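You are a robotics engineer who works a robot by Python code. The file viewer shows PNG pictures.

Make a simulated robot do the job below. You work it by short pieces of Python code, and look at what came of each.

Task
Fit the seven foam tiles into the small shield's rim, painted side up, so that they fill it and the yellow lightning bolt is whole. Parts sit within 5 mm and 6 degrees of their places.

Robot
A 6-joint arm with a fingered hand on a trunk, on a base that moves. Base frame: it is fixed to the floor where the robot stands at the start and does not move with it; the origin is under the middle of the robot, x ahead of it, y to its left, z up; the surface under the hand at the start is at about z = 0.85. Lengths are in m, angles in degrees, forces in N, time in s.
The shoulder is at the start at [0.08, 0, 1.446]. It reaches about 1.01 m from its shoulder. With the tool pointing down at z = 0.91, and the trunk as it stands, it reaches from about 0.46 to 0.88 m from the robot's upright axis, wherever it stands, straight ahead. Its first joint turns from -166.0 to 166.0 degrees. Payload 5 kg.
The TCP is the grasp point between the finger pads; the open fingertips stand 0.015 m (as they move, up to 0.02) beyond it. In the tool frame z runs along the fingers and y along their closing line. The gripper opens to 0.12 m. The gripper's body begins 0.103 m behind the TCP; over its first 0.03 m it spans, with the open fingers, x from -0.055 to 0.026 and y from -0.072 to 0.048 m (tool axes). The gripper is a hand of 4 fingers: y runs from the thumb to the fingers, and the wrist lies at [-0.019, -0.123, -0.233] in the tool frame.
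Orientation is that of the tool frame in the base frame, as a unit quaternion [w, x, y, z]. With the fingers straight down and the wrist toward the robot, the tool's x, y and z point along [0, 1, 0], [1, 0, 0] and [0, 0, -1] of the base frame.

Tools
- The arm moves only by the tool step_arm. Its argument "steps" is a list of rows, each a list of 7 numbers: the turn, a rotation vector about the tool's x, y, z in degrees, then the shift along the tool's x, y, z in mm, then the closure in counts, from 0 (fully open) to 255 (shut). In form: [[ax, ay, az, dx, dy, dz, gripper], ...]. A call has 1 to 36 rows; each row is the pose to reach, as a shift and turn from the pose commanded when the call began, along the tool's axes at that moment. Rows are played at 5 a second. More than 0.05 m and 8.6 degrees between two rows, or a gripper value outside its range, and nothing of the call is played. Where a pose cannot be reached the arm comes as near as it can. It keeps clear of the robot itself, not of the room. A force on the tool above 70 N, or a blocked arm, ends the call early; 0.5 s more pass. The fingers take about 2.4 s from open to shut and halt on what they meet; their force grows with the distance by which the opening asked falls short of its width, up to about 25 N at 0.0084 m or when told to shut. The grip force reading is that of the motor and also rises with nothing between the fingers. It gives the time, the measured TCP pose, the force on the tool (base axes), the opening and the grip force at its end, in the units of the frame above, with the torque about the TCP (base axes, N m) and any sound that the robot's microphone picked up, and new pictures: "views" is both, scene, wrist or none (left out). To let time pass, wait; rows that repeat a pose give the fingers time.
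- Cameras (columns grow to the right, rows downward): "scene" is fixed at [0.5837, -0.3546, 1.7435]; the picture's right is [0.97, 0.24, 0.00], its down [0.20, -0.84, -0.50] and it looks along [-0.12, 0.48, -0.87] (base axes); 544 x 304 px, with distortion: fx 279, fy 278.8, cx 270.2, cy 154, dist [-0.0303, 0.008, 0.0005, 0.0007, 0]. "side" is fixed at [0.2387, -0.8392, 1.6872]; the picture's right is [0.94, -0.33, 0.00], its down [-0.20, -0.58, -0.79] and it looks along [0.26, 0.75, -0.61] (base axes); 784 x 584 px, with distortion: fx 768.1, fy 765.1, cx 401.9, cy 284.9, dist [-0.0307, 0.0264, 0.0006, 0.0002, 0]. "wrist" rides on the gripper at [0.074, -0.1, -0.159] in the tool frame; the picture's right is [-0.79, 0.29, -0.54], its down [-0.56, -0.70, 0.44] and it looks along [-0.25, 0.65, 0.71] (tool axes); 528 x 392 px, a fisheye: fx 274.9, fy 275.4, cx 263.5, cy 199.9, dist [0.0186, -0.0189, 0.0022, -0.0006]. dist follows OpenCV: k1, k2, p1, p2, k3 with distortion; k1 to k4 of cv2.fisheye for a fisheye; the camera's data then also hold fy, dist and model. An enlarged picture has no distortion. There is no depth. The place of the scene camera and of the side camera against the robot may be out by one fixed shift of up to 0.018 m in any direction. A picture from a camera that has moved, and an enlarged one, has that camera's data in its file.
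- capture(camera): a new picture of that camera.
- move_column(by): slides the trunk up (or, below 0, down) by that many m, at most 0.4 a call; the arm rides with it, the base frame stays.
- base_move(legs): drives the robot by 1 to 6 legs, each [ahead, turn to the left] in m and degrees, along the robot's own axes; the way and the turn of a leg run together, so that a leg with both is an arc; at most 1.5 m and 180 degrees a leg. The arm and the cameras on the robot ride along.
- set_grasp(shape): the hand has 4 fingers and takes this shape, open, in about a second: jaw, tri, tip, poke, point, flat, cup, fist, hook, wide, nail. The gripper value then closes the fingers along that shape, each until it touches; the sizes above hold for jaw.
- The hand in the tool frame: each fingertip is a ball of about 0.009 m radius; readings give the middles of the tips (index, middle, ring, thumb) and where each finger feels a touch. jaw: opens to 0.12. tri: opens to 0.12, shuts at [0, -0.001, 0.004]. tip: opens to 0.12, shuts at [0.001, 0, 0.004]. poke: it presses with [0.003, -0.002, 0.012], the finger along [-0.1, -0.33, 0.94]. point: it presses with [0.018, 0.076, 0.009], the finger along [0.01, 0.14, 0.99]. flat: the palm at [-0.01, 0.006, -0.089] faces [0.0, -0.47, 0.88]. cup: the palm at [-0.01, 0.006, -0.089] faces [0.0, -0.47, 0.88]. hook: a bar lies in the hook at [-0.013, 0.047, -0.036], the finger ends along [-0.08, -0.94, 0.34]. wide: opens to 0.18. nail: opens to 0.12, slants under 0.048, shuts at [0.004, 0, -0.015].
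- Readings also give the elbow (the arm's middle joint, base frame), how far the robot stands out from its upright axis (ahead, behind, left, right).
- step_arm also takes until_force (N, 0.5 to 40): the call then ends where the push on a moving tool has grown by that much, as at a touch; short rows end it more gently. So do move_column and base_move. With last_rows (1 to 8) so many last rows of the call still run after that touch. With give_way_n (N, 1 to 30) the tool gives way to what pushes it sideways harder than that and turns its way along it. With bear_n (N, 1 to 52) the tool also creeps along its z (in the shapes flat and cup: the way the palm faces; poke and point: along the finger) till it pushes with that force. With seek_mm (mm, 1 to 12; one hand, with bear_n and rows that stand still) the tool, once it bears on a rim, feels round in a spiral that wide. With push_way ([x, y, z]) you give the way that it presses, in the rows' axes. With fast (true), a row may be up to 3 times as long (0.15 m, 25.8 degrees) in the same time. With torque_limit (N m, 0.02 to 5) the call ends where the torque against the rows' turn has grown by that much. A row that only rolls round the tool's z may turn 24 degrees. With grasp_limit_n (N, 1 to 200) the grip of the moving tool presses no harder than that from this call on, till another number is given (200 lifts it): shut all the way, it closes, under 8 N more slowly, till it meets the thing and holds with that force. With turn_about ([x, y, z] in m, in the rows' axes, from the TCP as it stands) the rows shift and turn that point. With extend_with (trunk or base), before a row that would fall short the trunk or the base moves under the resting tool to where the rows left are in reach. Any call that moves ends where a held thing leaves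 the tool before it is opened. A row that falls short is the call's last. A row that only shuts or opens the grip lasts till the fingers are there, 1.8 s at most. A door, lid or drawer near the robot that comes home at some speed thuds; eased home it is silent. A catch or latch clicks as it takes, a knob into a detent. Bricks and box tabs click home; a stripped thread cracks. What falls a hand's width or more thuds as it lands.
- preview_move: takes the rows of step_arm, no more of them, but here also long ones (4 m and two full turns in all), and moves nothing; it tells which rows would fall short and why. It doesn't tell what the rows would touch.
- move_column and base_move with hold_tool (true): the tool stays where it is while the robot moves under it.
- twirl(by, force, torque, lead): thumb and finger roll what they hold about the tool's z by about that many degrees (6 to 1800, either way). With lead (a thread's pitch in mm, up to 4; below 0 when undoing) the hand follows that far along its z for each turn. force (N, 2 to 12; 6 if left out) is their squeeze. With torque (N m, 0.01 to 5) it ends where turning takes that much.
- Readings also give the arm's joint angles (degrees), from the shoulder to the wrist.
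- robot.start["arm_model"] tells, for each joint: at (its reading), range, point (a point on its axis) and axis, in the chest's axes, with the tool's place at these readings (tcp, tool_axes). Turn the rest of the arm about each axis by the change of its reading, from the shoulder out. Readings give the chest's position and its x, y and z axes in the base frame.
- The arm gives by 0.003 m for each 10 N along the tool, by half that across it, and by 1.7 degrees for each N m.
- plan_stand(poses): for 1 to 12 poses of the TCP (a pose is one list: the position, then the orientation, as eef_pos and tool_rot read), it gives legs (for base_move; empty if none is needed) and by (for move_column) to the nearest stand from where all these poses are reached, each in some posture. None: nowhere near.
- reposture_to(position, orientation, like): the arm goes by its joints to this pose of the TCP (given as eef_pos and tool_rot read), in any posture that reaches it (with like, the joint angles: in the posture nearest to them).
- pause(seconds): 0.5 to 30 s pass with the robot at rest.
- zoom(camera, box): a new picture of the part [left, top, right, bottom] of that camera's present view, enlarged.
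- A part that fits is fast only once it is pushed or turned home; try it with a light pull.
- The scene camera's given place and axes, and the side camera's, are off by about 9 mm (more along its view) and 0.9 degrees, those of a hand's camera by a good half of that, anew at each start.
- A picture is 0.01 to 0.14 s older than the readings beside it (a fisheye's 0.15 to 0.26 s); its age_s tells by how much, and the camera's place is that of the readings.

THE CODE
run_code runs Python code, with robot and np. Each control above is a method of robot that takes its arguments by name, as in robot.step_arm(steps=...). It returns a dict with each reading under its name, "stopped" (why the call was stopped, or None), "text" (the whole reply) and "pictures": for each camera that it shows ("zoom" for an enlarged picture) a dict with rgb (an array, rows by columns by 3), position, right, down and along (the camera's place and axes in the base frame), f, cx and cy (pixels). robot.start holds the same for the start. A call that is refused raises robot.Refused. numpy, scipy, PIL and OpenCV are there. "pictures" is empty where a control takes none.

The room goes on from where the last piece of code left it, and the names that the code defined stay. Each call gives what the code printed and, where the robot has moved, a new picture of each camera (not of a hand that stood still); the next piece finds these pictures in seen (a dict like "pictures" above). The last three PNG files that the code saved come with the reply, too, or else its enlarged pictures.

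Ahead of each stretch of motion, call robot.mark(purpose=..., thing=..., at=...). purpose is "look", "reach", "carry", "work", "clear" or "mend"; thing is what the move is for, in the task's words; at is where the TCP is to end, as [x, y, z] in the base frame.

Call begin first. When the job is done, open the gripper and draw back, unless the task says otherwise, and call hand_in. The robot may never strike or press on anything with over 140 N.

Request:
begin()

```text
The code runs in /workdir/runs/start0.
clock: 0.0
eef_pos: [0.6765, 0.2284, 1.1205]
tool_rot: [0.0, 0.707, 0.707, 0.001]
wrist_force: [0.1, 0.9, -0.3]
torque: [-0.01, 0.01, 0.0]
opening: 0.1196
finger_force: 0.2
shape: jaw
fingertips: [[0.0068, 0.0676, 0.0042], [-0.0139, 0.0685, 0.0049], [-0.0361, 0.0691, -0.0008], [0.0004, -0.0689, 0.0018]]
joint angles: [-23.8, 34.0, 0.0, 103.4, -14.4, -102.4, 16.3]
elbow: [0.3155, 0.1053, 1.1275]
trunk travel left (down, up): [-0.725, 0.115]
robot x, y, heading: [-0.0034, -0.0032, -0.1]
stands out: [0.769, 0.296, 0.338, 0.338]
chest position: [0.0004, 0.0012, 1.4461]
chest axes: [[1.0, 0.0, -0.0001], [0.0, 1.0, -0.0001], [0.0001, 0.0001, 1.0]]
at 0 s; pictures: scene, wrist, side
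```

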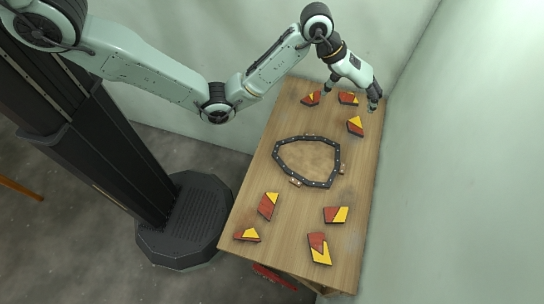

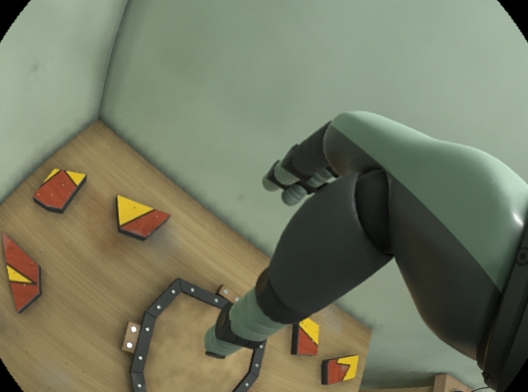

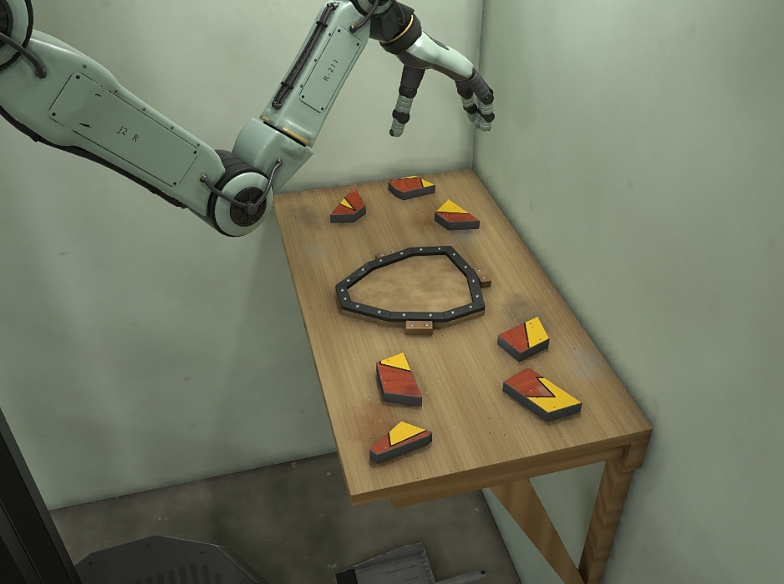

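```python
import json
s=robot.start
for k,v in s.items():
    if k!='pictures': print(k, v)
for k,v in s['pictures'].items():
    print(k,{a:(b if a!='rgb' else b.shape) for a,b in v.items()})
z=robot.zoom(camera='side',box=[320,230,510,350])
print({a:(b if a!='rgb' else b.shape) for a,b in z['pictures']['zoom'].items()})
print(z['text'])
z2=robot.zoom(camera='scene',box=[255,120,360,200])
print({a:(b if a!='rgb' else b.shape) for a,b in z2['pictures']['zoom'].items()})
```

```text
stopped None
text clock: 0.0
eef_pos: [0.6765, 0.2284, 1.1205]
tool_rot: [0.0, 0.707, 0.707, 0.001]
wrist_force: [0.1, 0.9, -0.3]
torque: [-0.01, 0.01, 0.0]
opening: 0.1196
finger_force: 0.2
shape: jaw
fingertips: [[0.0068, 0.0676, 0.0042], [-0.0139, 0.0685, 0.0049], [-0.0361, 0.0691, -0.0008], [0.0004, -0.0689, 0.0018]]
joint angles: [-23.8, 34.0, 0.0, 103.4, -14.4, -102.4, 16.3]
elbow: [0.3155, 0.1053, 1.1275]
trunk travel left (down, up): [-0.725, 0.115]
robot x, y, heading: [-0.0034, -0.0032, -0.1]
stands out: [0.769, 0.296, 0.338, 0.338]
chest position: [0.0004, 0.0012, 1.4461]
chest axes: [[1.0, 0.0, -0.0001], [0.0, 1.0, -0.0001], [0.0001, 0.0001, 1.0]]
clock 0.0
eef_pos [0.6765, 0.2284, 1.1205]
tool_rot [0.0, 0.707, 0.707, 0.001]
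wrist_force [0.1, 0.9, -0.3]
torque [-0.01, 0.01, 0.0]
opening 0.1196
finger_force 0.2
shape jaw
fingertips [[0.0068, 0.0676, 0.0042], [-0.0139, 0.0685, 0.0049], [-0.0361, 0.0691, -0.0008], [0.0004, -0.0689, 0.0018]]
joint angles [-23.8, 34.0, 0.0, 103.4, -14.4, -102.4, 16.3]
elbow [0.3155, 0.1053, 1.1275]
trunk travel left (down, up) [-0.725, 0.115]
robot x, y, heading [-0.0034, -0.0032, -0.1]
stands out [0.769, 0.296, 0.338, 0.338]
chest position [0.0004, 0.0012, 1.4461]
chest axes [[1.0, 0.0, -0.0001], [0.0, 1.0, -0.0001], [0.0001, 0.0001, 1.0]]
arm_model {'at': [-23.79, 33.99, 0.0, 103.42, -14.38, -102.43, 16.26], 'range': [[-164.0, 164.0], [-66.0, 124.0], [0.0, 0.0], [2.0, 147.0], [-164.0, 164.0], [-115.0, 115.0], [-172.0, 172.0]], 'point': [[0.0798, -0.0001, 0.1051], [0.0799, -0.0001, 0.0001], [0.1423, 0.0274, -0.1012], [0.3175, 0.1047, -0.3158], [0.4109, 0.1458, -0.2619], [0.5541, 0.2089, -0.0918], [0.5962, 0.209, -0.1477]], 'axis': [[0.0001, 0.0001, -1.0], [0.4034, -0.915, 0.0], [0.0, 0.0, 0.0], [0.4034, -0.915, 0.0], [0.6192, 0.273, 0.7362], [0.2235, -0.9601, 0.168], [0.6018, 0.0004, -0.7986]], 'slides': [False, False, False, False, False, False, False], 'tcp': [0.677, 0.2285, -0.3248], 'tool_axes': [[0.0002, 1.0, 0.0006], [1.0, -0.0002, 0.0], [0.0, 0.0006, -1.0]]}
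scene {'position': array([ 0.5837, -0.3546,  1.7435]), 'right': array([0.9719, 0.2352, 0.    ]), 'down': array([ 0.204 , -0.843 , -0.4977]), 'along': array([-0.1171,  0.4837, -0.8674]), 'f': 279.0, 'cx': 270.2, 'cy': 154.0, 'fy': 278.8, 'dist': array([-0.0303,  0.008 ,  0.0005,  0.0007,  0.    ]), 'model': 'radial', 'age_s': 0.06, 'rgb': (304, 544, 3)}
wrist {'position': array([0.576 , 0.3023, 1.2813]), 'right': array([ 0.2888, -0.7892,  0.5419]), 'down': array([-0.6993, -0.5605, -0.4436]), 'along': array([ 0.6538, -0.2508, -0.7138]), 'f': 274.9, 'cx': 263.5, 'cy': 199.9, 'fy': 275.4, 'dist': array([ 0.0186, -0.0189,  0.0022, -0.0006]), 'model': 'fisheye', 'age_s': 0.219, 'rgb': (392, 528, 3)}
side {'position': array([ 0.2387, -0.8392,  1.6872]), 'right': array([ 0.9437, -0.3308,  0.    ]), 'down': array([-0.2023, -0.577 , -0.7913]), 'along': array([ 0.2618,  0.7467, -0.6115]), 'f': 768.1, 'cx': 401.9, 'cy': 284.9, 'fy': 765.1, 'dist': array([-0.0307,  0.0264,  0.0006,  0.0002,  0.    ]), 'model': 'radial', 'age_s': 0.062, 'rgb': (584, 784, 3)}
{'position': array([ 0.2387, -0.8392,  1.6872]), 'right': array([ 0.9437, -0.3308,  0.    ]), 'down': array([-0.2023, -0.577 , -0.7913]), 'along': array([ 0.2618,  0.7467, -0.6115]), 'f': 3167.4, 'cx': 337.8, 'cy': 271.2, 'age_s': 0.062, 'rgb': (585, 784, 3)}
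4.12 times; it has an f, cx and cy of its own
{'position': array([ 0.5837, -0.3546,  1.7435]), 'right': array([0.9719, 0.2352, 0.    ]), 'down': array([ 0.204 , -0.843 , -0.4977]), 'along': array([-0.1171,  0.4837, -0.8674]), 'f': 1066.3, 'cx': 128.9, 'cy': 130.5, 'age_s': 0.06, 'rgb': (307, 544, 3)}
at 0 s; pictures: 002_zoom.png, 003_zoom.png
```

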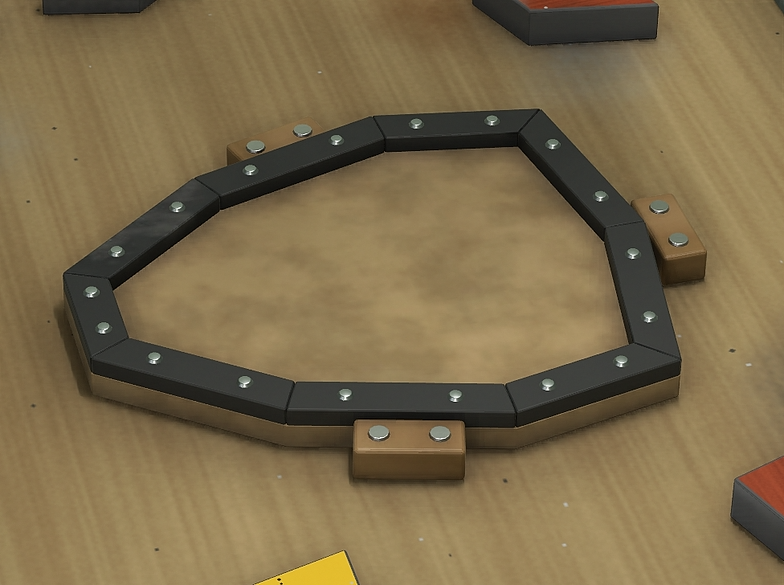

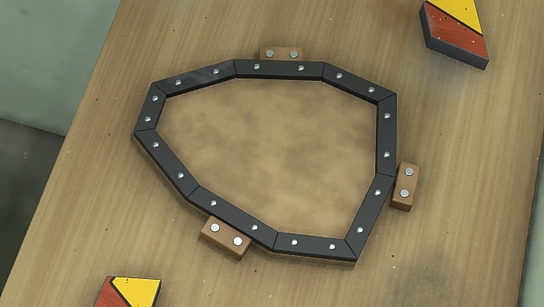

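```python
from PIL import Image
import cv2, pickle
Z={}
def zm(cam,cx,cy,name,mag=6):
    W,H={'side':(784,584),'scene':(544,304),'wrist':(528,392)}[cam]
    w,h=W/mag,H/mag
    box=[int(round(cx-w/2)),int(round(cy-h/2)),int(round(cx+w/2)),int(round(cy+h/2))]
    r=robot.zoom(camera=cam,box=box)
    p=r['pictures']['zoom']; Z[name]=p
    return p
sidec={'A':(348,206),'B':(412,187),'C':(457,214),'D':(399,378),'E':(401,441),'F':(524,338),'G':(542,394)}
scenec={'A':(311,98),'B':(348,98),'C':(355,126),'D':(268,206),'E':(247,234),'F':(336,214),'G':(319,248)}
for k in sidec:
    zm('side',*sidec[k],'side'+k); zm('scene',*scenec[k],'scene'+k)
def sheet(names,fn,cols=2):
    ims=[Z[n]['rgb'] for n in names]
    h=max(i.shape[0] for i in ims); w=max(i.shape[1] for i in ims)
    rows=(len(ims)+cols-1)//cols
    out=np.zeros((rows*h,cols*w,3),np.uint8)
    for i,im in enumerate(ims):
        out[(i//cols)*h:(i//cols)*h+im.shape[0],(i%cols)*w:(i%cols)*w+im.shape[1]]=im
    Image.fromarray(out).save(fn)
sheet(['side'+k for k in 'ABCD'],'s1.png')
sheet(['side'+k for k in 'EFG'],'s2.png')
sheet(['scene'+k for k in 'ABCDEFG'],'s3.png',3)
for k,p in Z.items(): print(k,p['rgb'].shape,p['f'],p['cx'],p['cy'])
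```

```text
sideA (585, 784, 3) 4554.8 712.1 762.9
sceneA (307, 544, 3) 1677.7 25.5 491.7
sideB (585, 784, 3) 4554.8 332.1 876.1
sceneB (307, 544, 3) 1671.5 -196.9 491.2
sideC (585, 784, 3) 4558.6 64.2 715.4
sceneC (307, 544, 3) 1669.9 -238.2 322.5
sideD (585, 784, 3) 4558.6 409.3 -262.9
sceneD (307, 544, 3) 1682.3 285.5 -161.0
sideE (585, 784, 3) 4550.8 397.4 -637.5
sceneE (307, 544, 3) 1677.7 412.5 -329.9
sideF (585, 784, 3) 4558.6 -333.8 -24.4
sceneF (307, 544, 3) 1674.6 -125.2 -208.3
sideG (585, 784, 3) 4547.0 -439.2 -357.4
sceneG (307, 544, 3) 1673.0 -22.6 -413.2
at 0 s; pictures: s1.png, s2.png, s3.png
```

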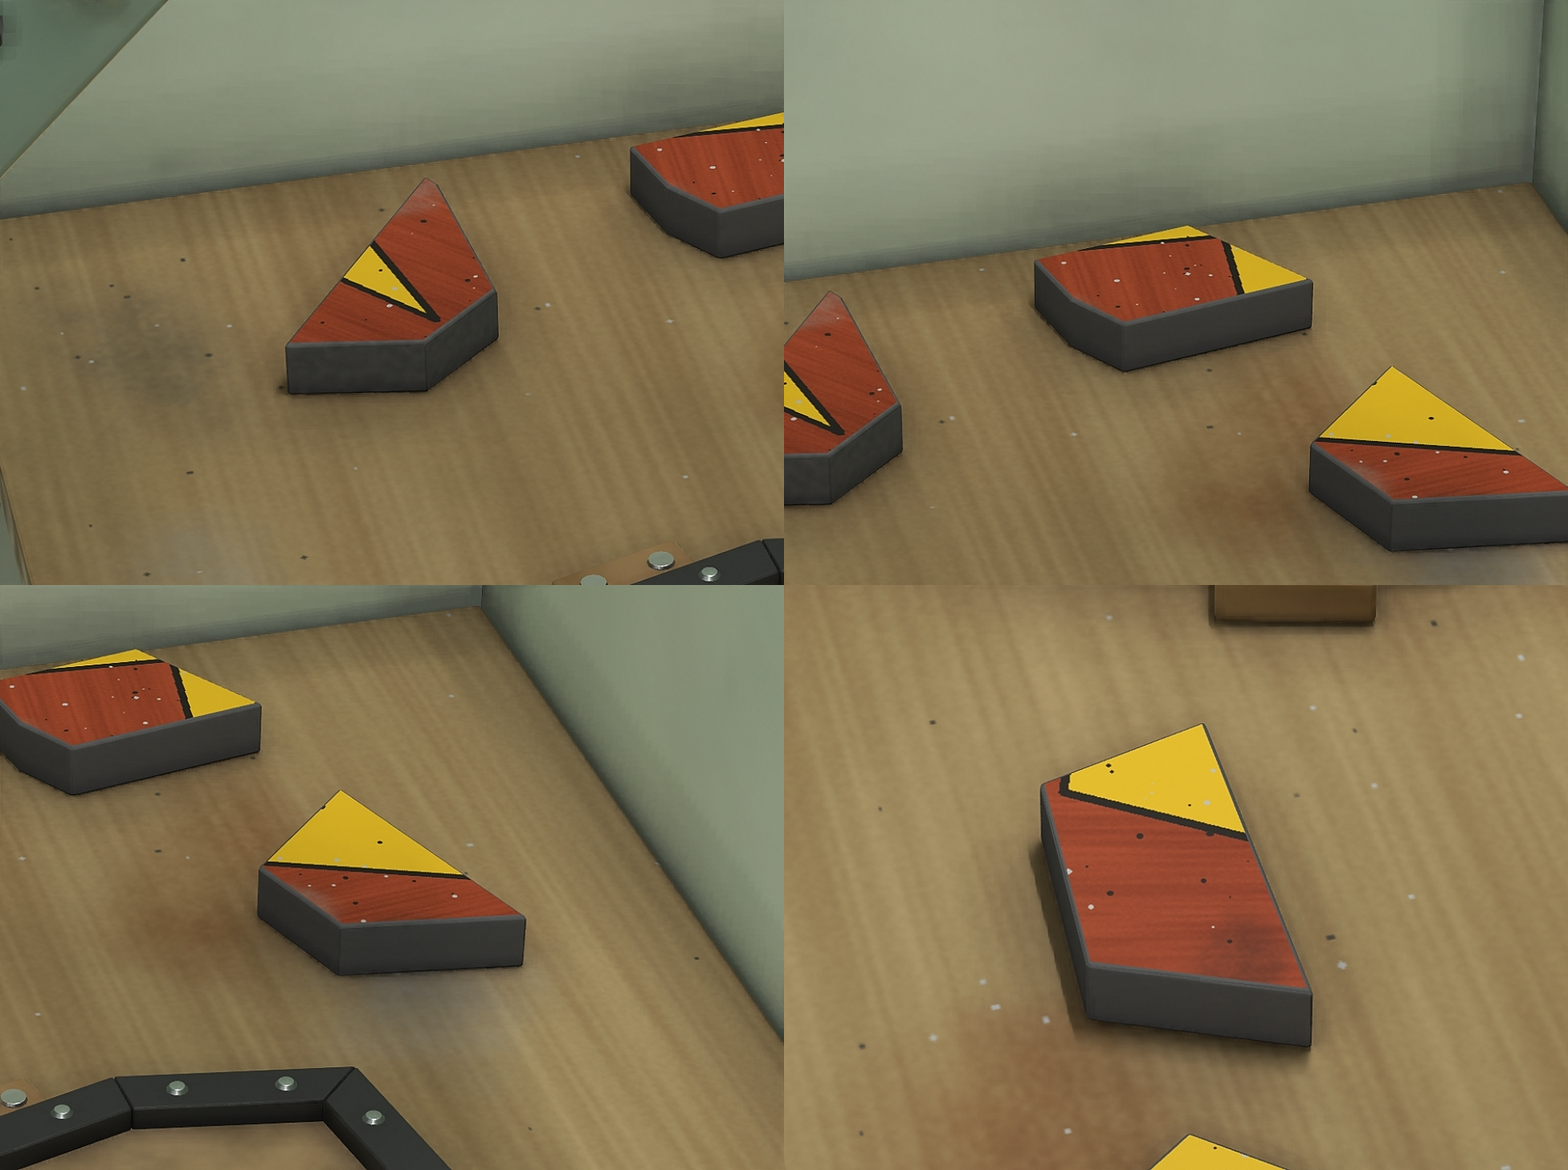

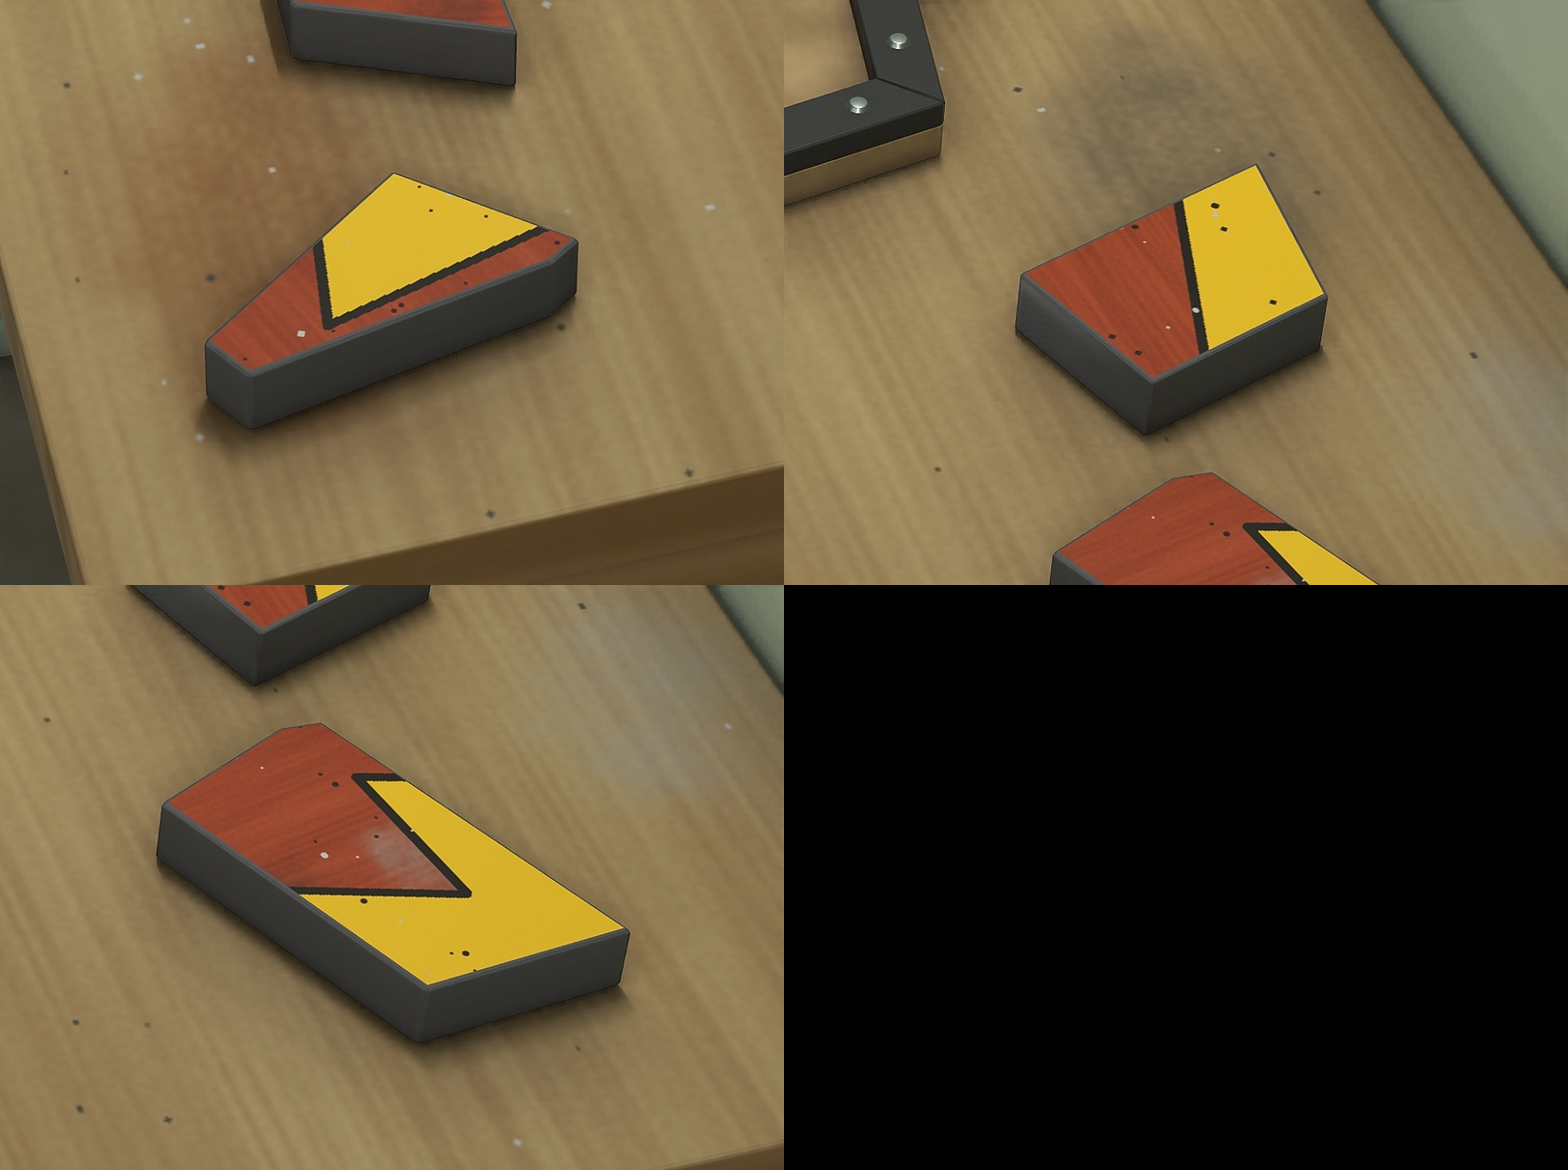

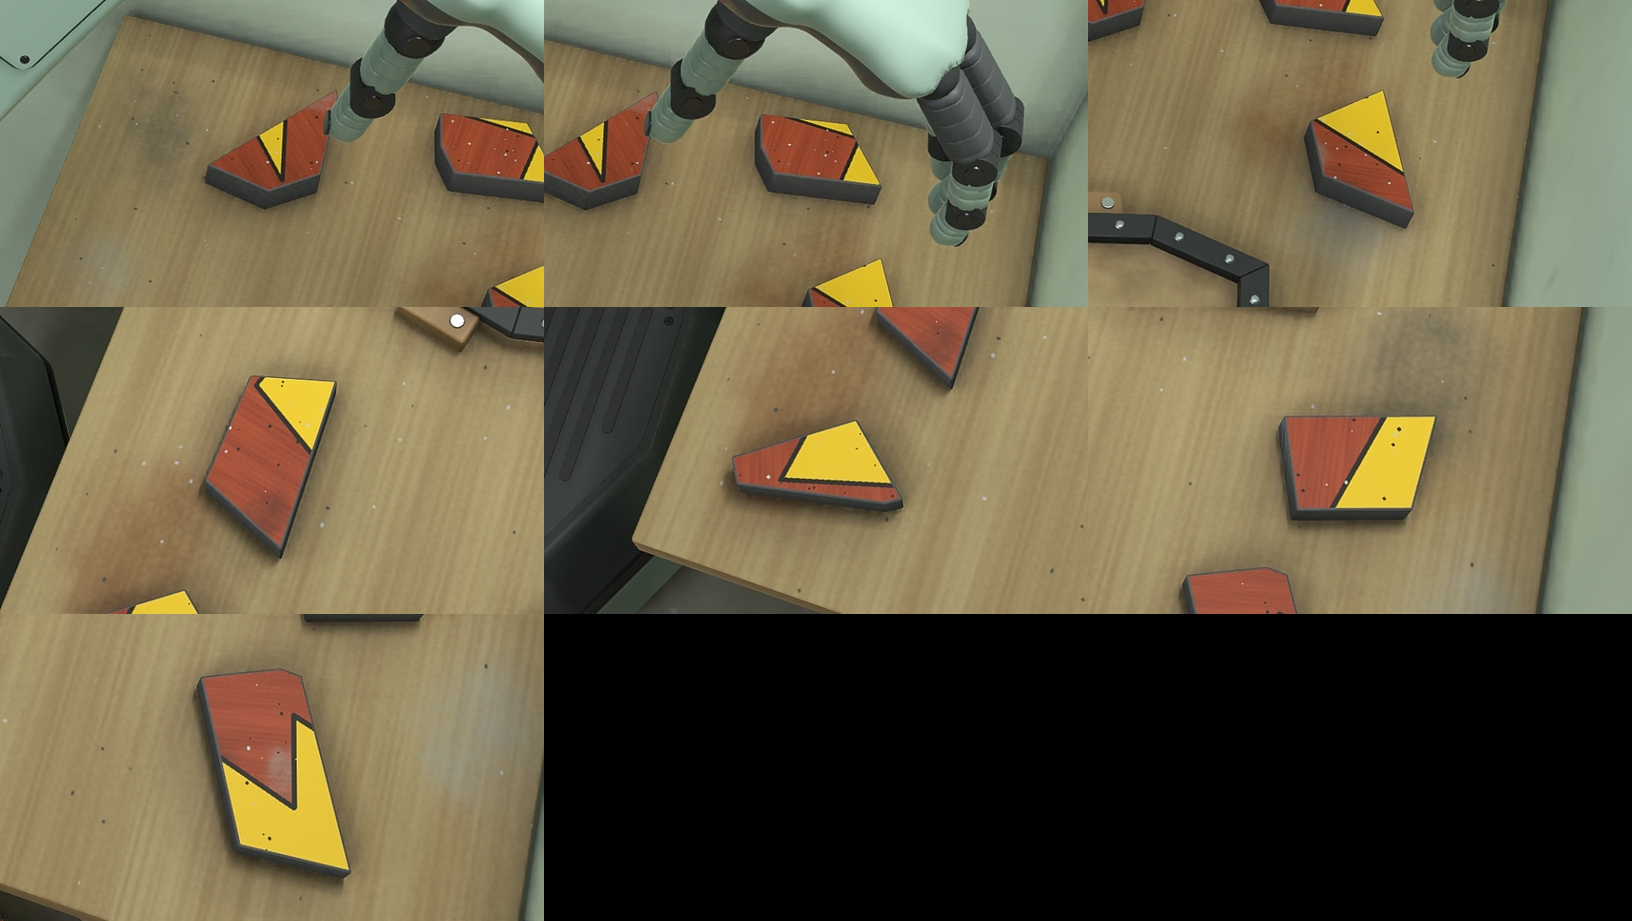

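```python
wc={'A':(22,272),'B':(60,190),'C':(140,216),'R1':(170,320),'R2':(235,320),'FG':(325,350)}
for k in wc:
    try: zm('wrist',max(wc[k][0],66),min(wc[k][1],342),'wrist'+k,4)
    except Exception as e: print(k,e)
sheet(['wrist'+k for k in wc],'s1.png',3)
for k,c in {'1':(380,268),'2':(450,268),'3':(380,305),'4':(450,305)}.items(): zm('side',*c,'sideR'+k)
sheet(['sideR'+k for k in '1234'],'s2.png')
for k,c in {'1':(308,150),'2':(308,174)}.items(): zm('scene',*c,'sceneR'+k)
sheet(['sceneR'+k for k in '12'],'s3.png',1)
for k,p in Z.items():
    if 'wrist' in k: print(k,{a:(b if a!='rgb' else b.shape) for a,b in p.items()})
```

```text
wristA {'position': array([0.576 , 0.3023, 1.2813]), 'right': array([ 0.2888, -0.7892,  0.5419]), 'down': array([-0.6993, -0.5605, -0.4436]), 'along': array([ 0.6538, -0.2508, -0.7138]), 'f': 486.3, 'cx': 779.6, 'cy': 62.9, 'age_s': 0.219, 'rgb': (528, 528, 3)}
wristB {'position': array([0.576 , 0.3023, 1.2813]), 'right': array([ 0.2888, -0.7892,  0.5419]), 'down': array([-0.6993, -0.5605, -0.4436]), 'along': array([ 0.6538, -0.2508, -0.7138]), 'f': 562.2, 'cx': 818.4, 'cy': 295.5, 'age_s': 0.219, 'rgb': (528, 528, 3)}
wristC {'position': array([0.576 , 0.3023, 1.2813]), 'right': array([ 0.2888, -0.7892,  0.5419]), 'down': array([-0.6993, -0.5605, -0.4436]), 'along': array([ 0.6538, -0.2508, -0.7138]), 'f': 842.9, 'cx': 706.6, 'cy': 202.8, 'age_s': 0.219, 'rgb': (528, 528, 3)}
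wristR1 {'position': array([0.576 , 0.3023, 1.2813]), 'right': array([ 0.2888, -0.7892,  0.5419]), 'down': array([-0.6993, -0.5605, -0.4436]), 'along': array([ 0.6538, -0.2508, -0.7138]), 'f': 793.4, 'cx': 609.1, 'cy': -163.6, 'age_s': 0.219, 'rgb': (528, 528, 3)}
wristR2 {'position': array([0.576 , 0.3023, 1.2813]), 'right': array([ 0.2888, -0.7892,  0.5419]), 'down': array([-0.6993, -0.5605, -0.4436]), 'along': array([ 0.6538, -0.2508, -0.7138]), 'f': 929.4, 'cx': 382.2, 'cy': -201.0, 'age_s': 0.219, 'rgb': (528, 528, 3)}
wristFG {'position': array([0.576 , 0.3023, 1.2813]), 'right': array([ 0.2888, -0.7892,  0.5419]), 'down': array([-0.6993, -0.5605, -0.4436]), 'along': array([ 0.6538, -0.2508, -0.7138]), 'f': 841.0, 'cx': 16.0, 'cy': -266.6, 'age_s': 0.219, 'rgb': (528, 528, 3)}
at 0 s; pictures: s1.png, s2.png, s3.png
```

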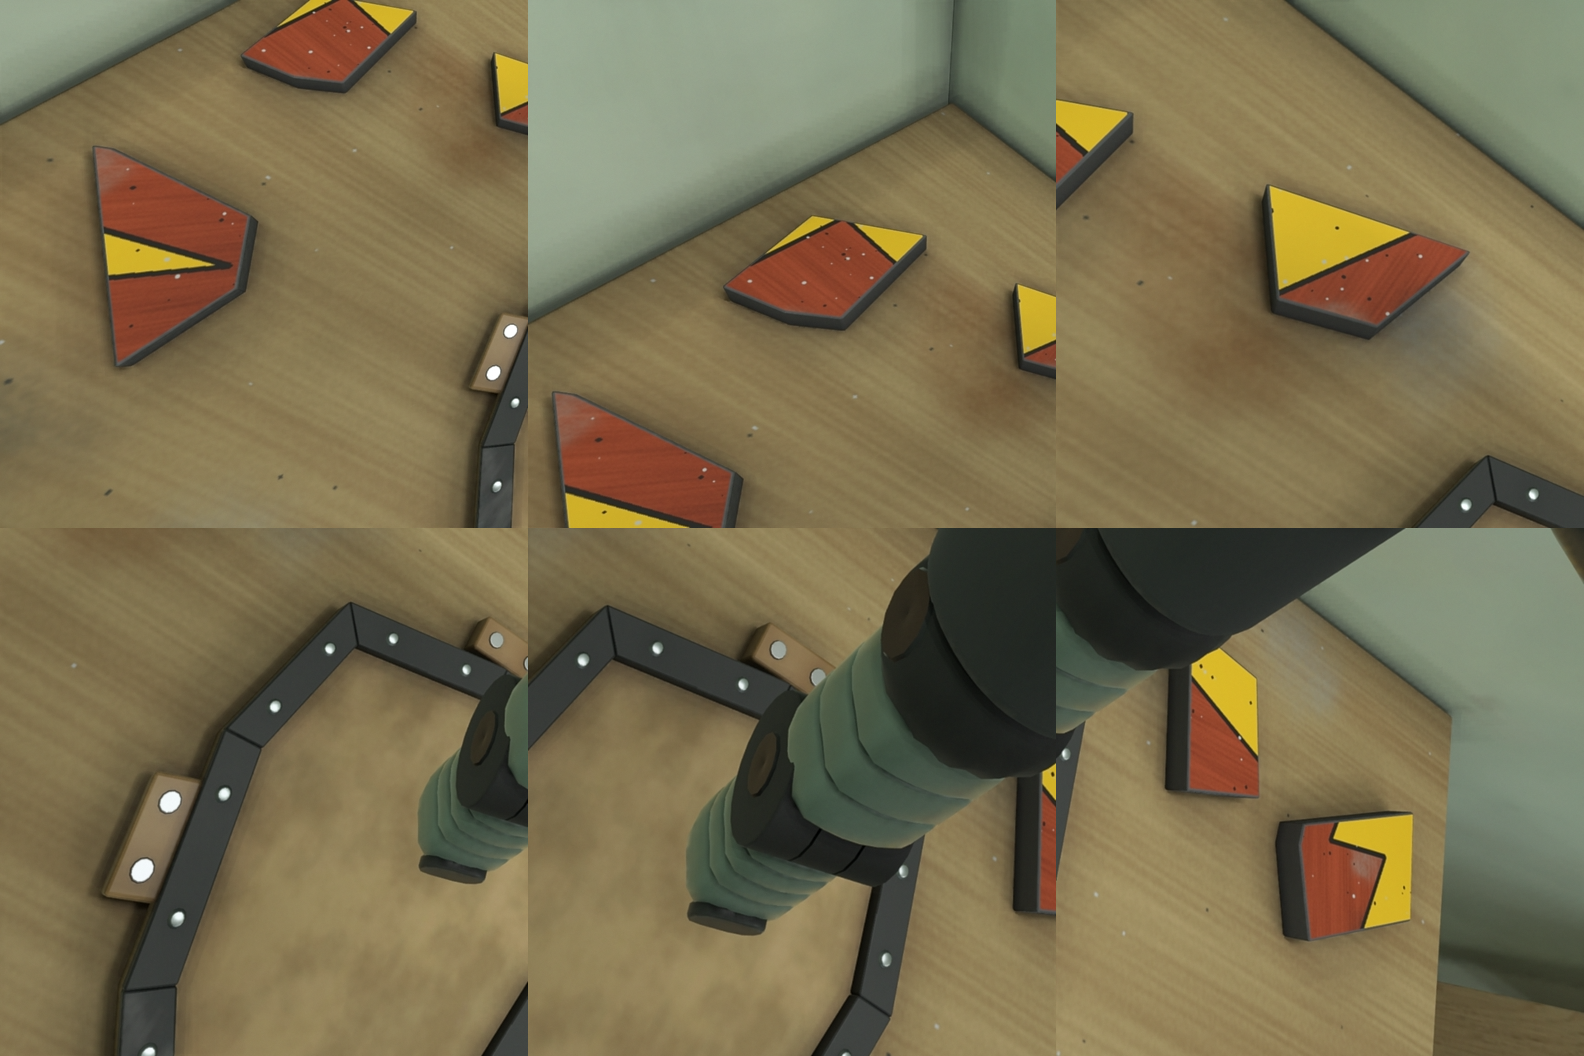

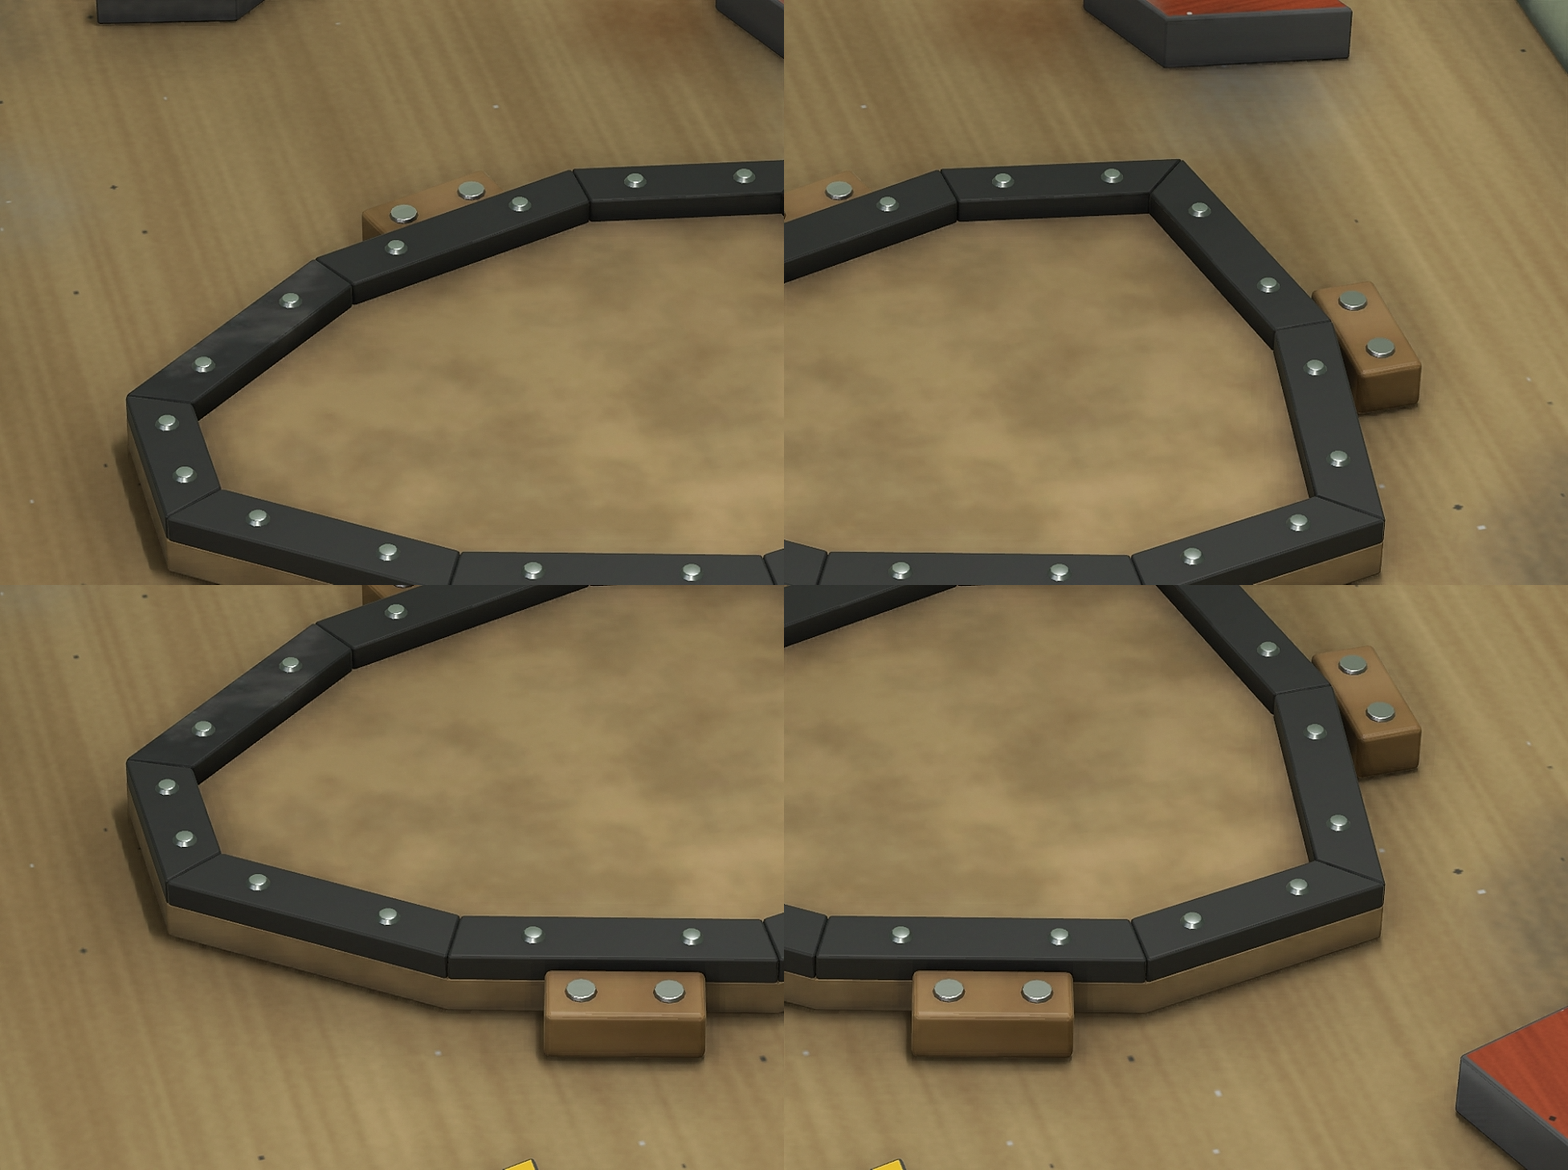

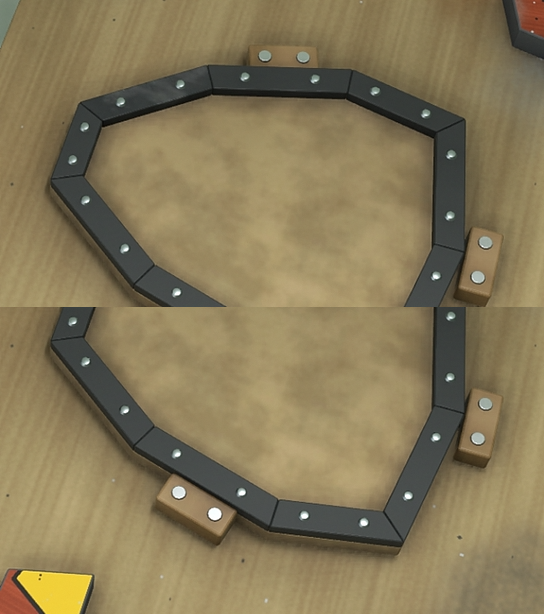

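```python
from scipy.spatial.transform import Rotation as Rot
from scipy.optimize import least_squares
obs=[]
def add(pic,d,ox=0,oy=0):
    for n,(u,v) in d.items(): obs.append((n,pic,u-ox,v-oy))
add('sideA',{'A0':(427,178),'A2':(497,291),'A3':(428,343),'A4':(286,346)})
add('sideB',{'B0':(1035,261),'B1':(1190,226),'B2':(1312,280),'B3':(1124,324),'B4':(1072,302)},784)
add('sideC',{'C0':(341,790),'C1':(525,917),'C2':(340,926),'C3':(259,869)},0,585)
add('sideD',{'D0':(1203,724),'D1':(1312,991),'D2':(1087,966),'D3':(1041,786)},784,585)
add('sideE',{'E0':(394,173),'E1':(578,240),'E2':(553,262),'E3':(250,375),'E4':(206,343)})
add('sideF',{'F0':(1256,164),'F1':(1327,295),'F2':(1153,383),'F3':(1022,275)},784)
add('sideG',{'G0':(321,723),'G1':(630,932),'G2':(427,990),'G3':(163,804),'G4':(281,729)},0,585)
add('sceneA',{'A3':(268,192),'A4':(209,165),'A2':(320,175)})
add('sceneB',{'B0':(762,114),'B1':(849,123),'B2':(881,186),'B3':(774,174),'B4':(762,148)},544)
add('sceneC',{'C0':(1383,90),'C1':(1414,212),'C2':(1321,175),'C3':(1311,121)},1088)
add('sceneD',{'D0':(336,381),'D1':(280,553),'D2':(205,481),'D3':(251,376)},0,307)
add('sceneE',{'E0':(856,420),'E1':(902,497),'E2':(885,503),'E3':(735,484),'E4':(732,458)},544,307)
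add('sceneF',{'F0':(1436,416),'F1':(1411,509),'F2':(1295,510),'F3':(1284,416)},1088,307)
add('sceneG',{'G0':(301,675),'G1':(350,872),'G2':(239,846),'G3':(200,677),'G4':(283,669)},0,614)
add('wristA',{'A0':(94,147),'A2':(250,216),'A3':(239,287),'A4':(117,365)})
add('wristB',{'B0':(724,287),'B1':(813,215),'B2':(926,236),'B3':(843,319),'B4':(787,312)},528)
add('wristC',{'C0':(1268,184),'C1':(1470,252),'C2':(1374,326),'C3':(1279,302)},1056)
add('wristFG',{'G1':(1412,812),'G2':(1411,920),'G3':(1309,939),'F2':(1259,797),'F3':(1188,792),'F1':(1256,678)},1056,528)
add('sideR1',{'K1a':(403,212),'K1b':(471,189),'Vo3':(317,259),'Vi3':(352,283),'Vo4':(128,397),'Vi4':(195,402),'Vo5':(168,521),'Vi5':(220,490)})
add('sideR2',{'K2a':(1352,299),'K2b':(1380,346),'Vo0':(1330,321),'Vi0':(1276,331),'Vo1':(1182,160),'Vi1':(1152,194),'Vo2':(942,170),'Vi2':(958,200)},784)
add('sideR3',{'K3a':(581,989),'K3b':(669,990),'Vo6':(449,958),'Vi6':(459,915)},0,585)
add('sideR4',{'Vo7':(1147,960),'Vi7':(1133,919),'Vo8':(1384,883),'Vi8':(1312,860)},784,585)
add('sceneR1',{'K1a':(264,55),'K1b':(303,56),'K2a':(485,242),'K2b':(477,277),'Vo0':(464,250),'Vi0':(434,244),'Vo1':(465,119),'Vi1':(434,134),'Vo2':(352,70),'Vi2':(347,93),'Vo3':(209,65),'Vi3':(212,88),'Vo4':(80,103),'Vi4':(102,119),'Vo5':(51,179),'Vi5':(84,176),'Vo6':(133,283),'Vi6':(152,264)})
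add('sceneR2',{'K3a':(179,492),'K3b':(215,513),'Vo7':(270,526),'Vi7':(275,499),'Vo8':(402,544),'Vi8':(386,512)},0,307)
add('wristR1',{'K1a':(142,869),'K1b':(170,801),'K2a':(497,639),'Vo1':(351,603),'Vi1':(357,645),'Vo2':(228,730),'Vi2':(262,747),'Vo3':(124,992),'Vi3':(176,987)},0,528)
camof=lambda pic:'side' if pic.startswith('side') else 'scene' if pic.startswith('scene') else 'wrist'
def RC(p): return np.array([p['right'],p['down'],p['along']]).T
def orth(R):
    u,_,vt=np.linalg.svd(R); return u@vt
def campose(p,d):
    R=orth(RC(p))@Rot.from_rotvec(d[3:6]).as_matrix()
    return np.array(p['position'])+orth(RC(p))@d[:3],R
def projc(p,C,R,X):
    q=(np.atleast_2d(X)-C)@R
    return np.c_[p['f']*q[:,0]/q[:,2]+p['cx'],p['f']*q[:,1]/q[:,2]+p['cy']]
def backc(p,C,R,uv,z):
    uv=np.atleast_2d(uv).astype(float)
    d=np.c_[(uv[:,0]-p['cx'])/p['f'],(uv[:,1]-p['cy'])/p['f'],np.ones(len(uv))]@R.T
    return C+d*((z-C[2])/d[:,2])[:,None]
names=sorted({o[0] for o in obs}); idx={n:i for i,n in enumerate(names)}
grp=lambda n:0 if n[0] in 'ABCDEFG' else 1 if n[0]=='V' else 2
x0=np.zeros(18+3+2*len(names)); x0[18:21]=0.866
for n,pic,u,v in obs:
    if pic.startswith('side'):
        x0[21+2*idx[n]:23+2*idx[n]]=backc(Z[pic],*campose(Z[pic],np.zeros(6)),(u,v),0.866)[0,:2]
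ci={'side':0,'scene':1,'wrist':2}
def res(x):
    r=[]
    for n,pic,u,v in obs:
        c=ci[camof(pic)]
        X=np.r_[x[21+2*idx[n]:23+2*idx[n]],x[18+grp(n)]]
        r+=list(projc(Z[pic],*campose(Z[pic],x[6*c:6*c+6]),X)[0]-(u,v))
    for c,(st,sr) in enumerate([(0.011,0.009),(0.011,0.009),(0.003,0.005)]):
        r+=list(x[6*c:6*c+3]/st)+list(x[6*c+3:6*c+6]/sr)
    return np.array(r)
sol=least_squares(res,x0,loss='soft_l1',x_scale=0.001)
x=sol.x; r=res(x)
print(np.round(x[:18].reshape(3,6)*[1000,1000,1000,57.3,57.3,57.3],2),x[18:21],np.sqrt((r[:-18]**2).mean()))
for o,e in zip(obs,r[:-18].reshape(-1,2)):
    if np.hypot(*e)>1.5: print(o,np.round(e,1))
CAM={k:x[6*c:6*c+6].copy() for k,c in ci.items()}
P0={n:np.r_[x[21+2*idx[n]:23+2*idx[n]],x[18+grp(n)]] for n in names}
for n in names: print(n,np.round(P0[n]*1000,1))
```

```text
[[-3.86e+00 -9.60e-01  3.93e+00 -1.80e-01  2.60e-01 -1.00e-02]
 [ 2.46e+00 -2.57e+00 -1.29e+01 -2.60e-01  1.20e-01 -2.20e-01]
 [-1.10e-01  3.90e-01  4.10e-01 -3.00e-01  7.00e-02 -7.20e-01]] [0.87032017 0.8709138  0.86809163] 0.8408914807182082
('D1', 'sceneD', 280, 246) [ 0.6 -4.8]
('E1', 'sceneE', 358, 190) [-0.2  1.7]
('E3', 'sceneE', 191, 177) [ 2.  -0.5]
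('F2', 'sceneF', 207, 203) [1.8 0.2]
('G4', 'sceneG', 283, 55) [-1.9 -0.4]
('F3', 'wristFG', 132, 264) [-0.4 -2.9]
('Vi1', 'sceneR1', 434, 134) [ 2.3 -1. ]
('Vo3', 'sceneR1', 209, 65) [-1.6 -0.2]
('Vi4', 'sceneR1', 102, 119) [1.7 1.2]
('Vo5', 'sceneR1', 51, 179) [-1.   1.4]
('Vi5', 'sceneR1', 84, 176) [-2.5 -0.7]
('Vo6', 'sceneR1', 133, 283) [0.9 1.6]
('Vi6', 'sceneR1', 152, 264) [ 1.9 -0.4]
('Vi7', 'sceneR2', 275, 192) [4.1 0.8]
('Vo8', 'sceneR2', 402, 237) [ 0.6 -1.8]
('Vi8', 'sceneR2', 386, 205) [-4.9 -1.3]
('Vi1', 'wristR1', 357, 117) [2.  0.1]
('Vo3', 'wristR1', 124, 464) [ 1.3 -0.9]
A0 [605.5 498.9 870.3]
A2 [606.6 420.2 870.3]
A3 [575.5 396.8 870.3]
A4 [531.2 410.4 870.3]
B0 [679.8 495.3 870.3]
B1 [740.1 500.9 870.3]
B2 [767.1 450.5 870.3]
B3 [694.9 443.7 870.3]
B4 [683.4 464.8 870.3]
C0 [772.2 388.4 870.3]
C1 [799.1 295.1 870.3]
C2 [739.7 310.5 870.3]
C3 [727.4 350.6 870.3]
D0 [533.9  -9.5 870.3]
D1 [ 526.8 -108.9  870.3]
D2 [477.6 -82.4 870.3]
D3 [486.7 -17.8 870.3]
E0 [ 483.1 -142.5  870.3]
E1 [ 516.9 -176.1  870.3]
E2 [ 508.9 -180.5  870.3]
E3 [ 432.  -189.   870.3]
E4 [ 425.5 -176.8  870.3]
F0 [770.8  -1.2 870.3]
F1 [763.3 -56.3 870.3]
F2 [704.  -71.6 870.3]
F3 [689.7 -21.8 870.3]
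G0 [ 703.5 -106.5  870.3]
G1 [ 741.3 -196.9  870.3]
G2 [ 685.5 -197.6  870.3]
G3 [ 652.7 -119.6  870.3]
G4 [ 692.9 -105.3  870.3]
K1a [585.5 253.  868.1]
K1b [609.2 257.7 868.1]
K2a [735.9 152.9 868.1]
K2b [734.  128.7 868.1]
K3a [570.4  52.7 868.1]
K3b [593.   44.5 868.1]
Vi0 [706.3 142.5 870.9]
Vi1 [697.8 219.6 870.9]
Vi2 [640.5 236.1 870.9]
Vi3 [557.9 219.1 870.9]
Vi4 [497.3 179.6 870.9]
Vi5 [492.9 138.2 870.9]
Vi6 [547.7  90.2 870.9]
Vi7 [627.6  60.6 870.9]
Vi8 [685.4  67.8 870.9]
Vo0 [723.6 142.1 870.9]
Vo1 [713.7 233.5 870.9]
Vo2 [640.9 252.9 870.9]
Vo3 [551.6 235.1 870.9]
Vo4 [479.9 188.2 870.9]
Vo5 [475.2 130.2 870.9]
Vo6 [539.2  74.  870.9]
Vo7 [624.9  43.1 870.9]
Vo8 [700.   51.4 870.9]
at 0 s; pictures: none, as the robot has not moved
```

```python
def pose(pic): return campose(Z[pic],CAM[camof(pic)])
def proj(pic,X): return projc(Z[pic],*pose(pic),X)
def back(pic,uv,z): return backc(Z[pic],*pose(pic),uv,z)
def ortho(pic,cx,cy,z,half=0.065,res=0.00025):
    n=int(round(2*half/res))
    u=(np.arange(n)-n/2+.5)*res
    XX,YY=np.meshgrid(cx+u,cy-u)
    uv=proj(pic,np.c_[XX.ravel(),YY.ravel(),np.full(n*n,z)]).astype(np.float32)
    return cv2.remap(Z[pic]['rgb'],uv[:,0].reshape(n,n),uv[:,1].reshape(n,n),cv2.INTER_CUBIC)
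ZT=0.8703
cen={k:np.mean([P0[n][:2] for n in names if n[0]==k],0) for k in 'ABCDEFG'}
def grid(ims,cols,fn):
    h=max(i.shape[0] for i in ims); w=max(i.shape[1] for i in ims)
    rows=(len(ims)+cols-1)//cols
    out=np.zeros((rows*h,cols*w,3),np.uint8)
    for i,im in enumerate(ims):
        out[(i//cols)*h:(i//cols)*h+im.shape[0],(i%cols)*w:(i%cols)*w+im.shape[1]]=im
    Image.fromarray(out).save(fn)
grid([ortho('side'+k,*cen[k],ZT) for k in 'ABCDEFG']+[ortho('wristA',*cen['A'],ZT),ortho('wristB',*cen['B'],ZT)],3,'s1.png')
grid([ortho('scene'+k,*cen[k],ZT) for k in 'ABCDEFG']+[ortho('wristC',*cen['C'],ZT)],3,'s2.png')
print(cen)
```

```text
{'A': array([0.57969621, 0.43159987]), 'B': array([0.71305693, 0.47105272]), 'C': array([0.75960927, 0.33614718]), 'D': array([ 0.50624987, -0.05463843]), 'E': array([ 0.4732839 , -0.17301357]), 'F': array([ 0.73193747, -0.03769262]), 'G': array([ 0.69517123, -0.14516726])}
at 0 s; pictures: s1.png, s2.png
```

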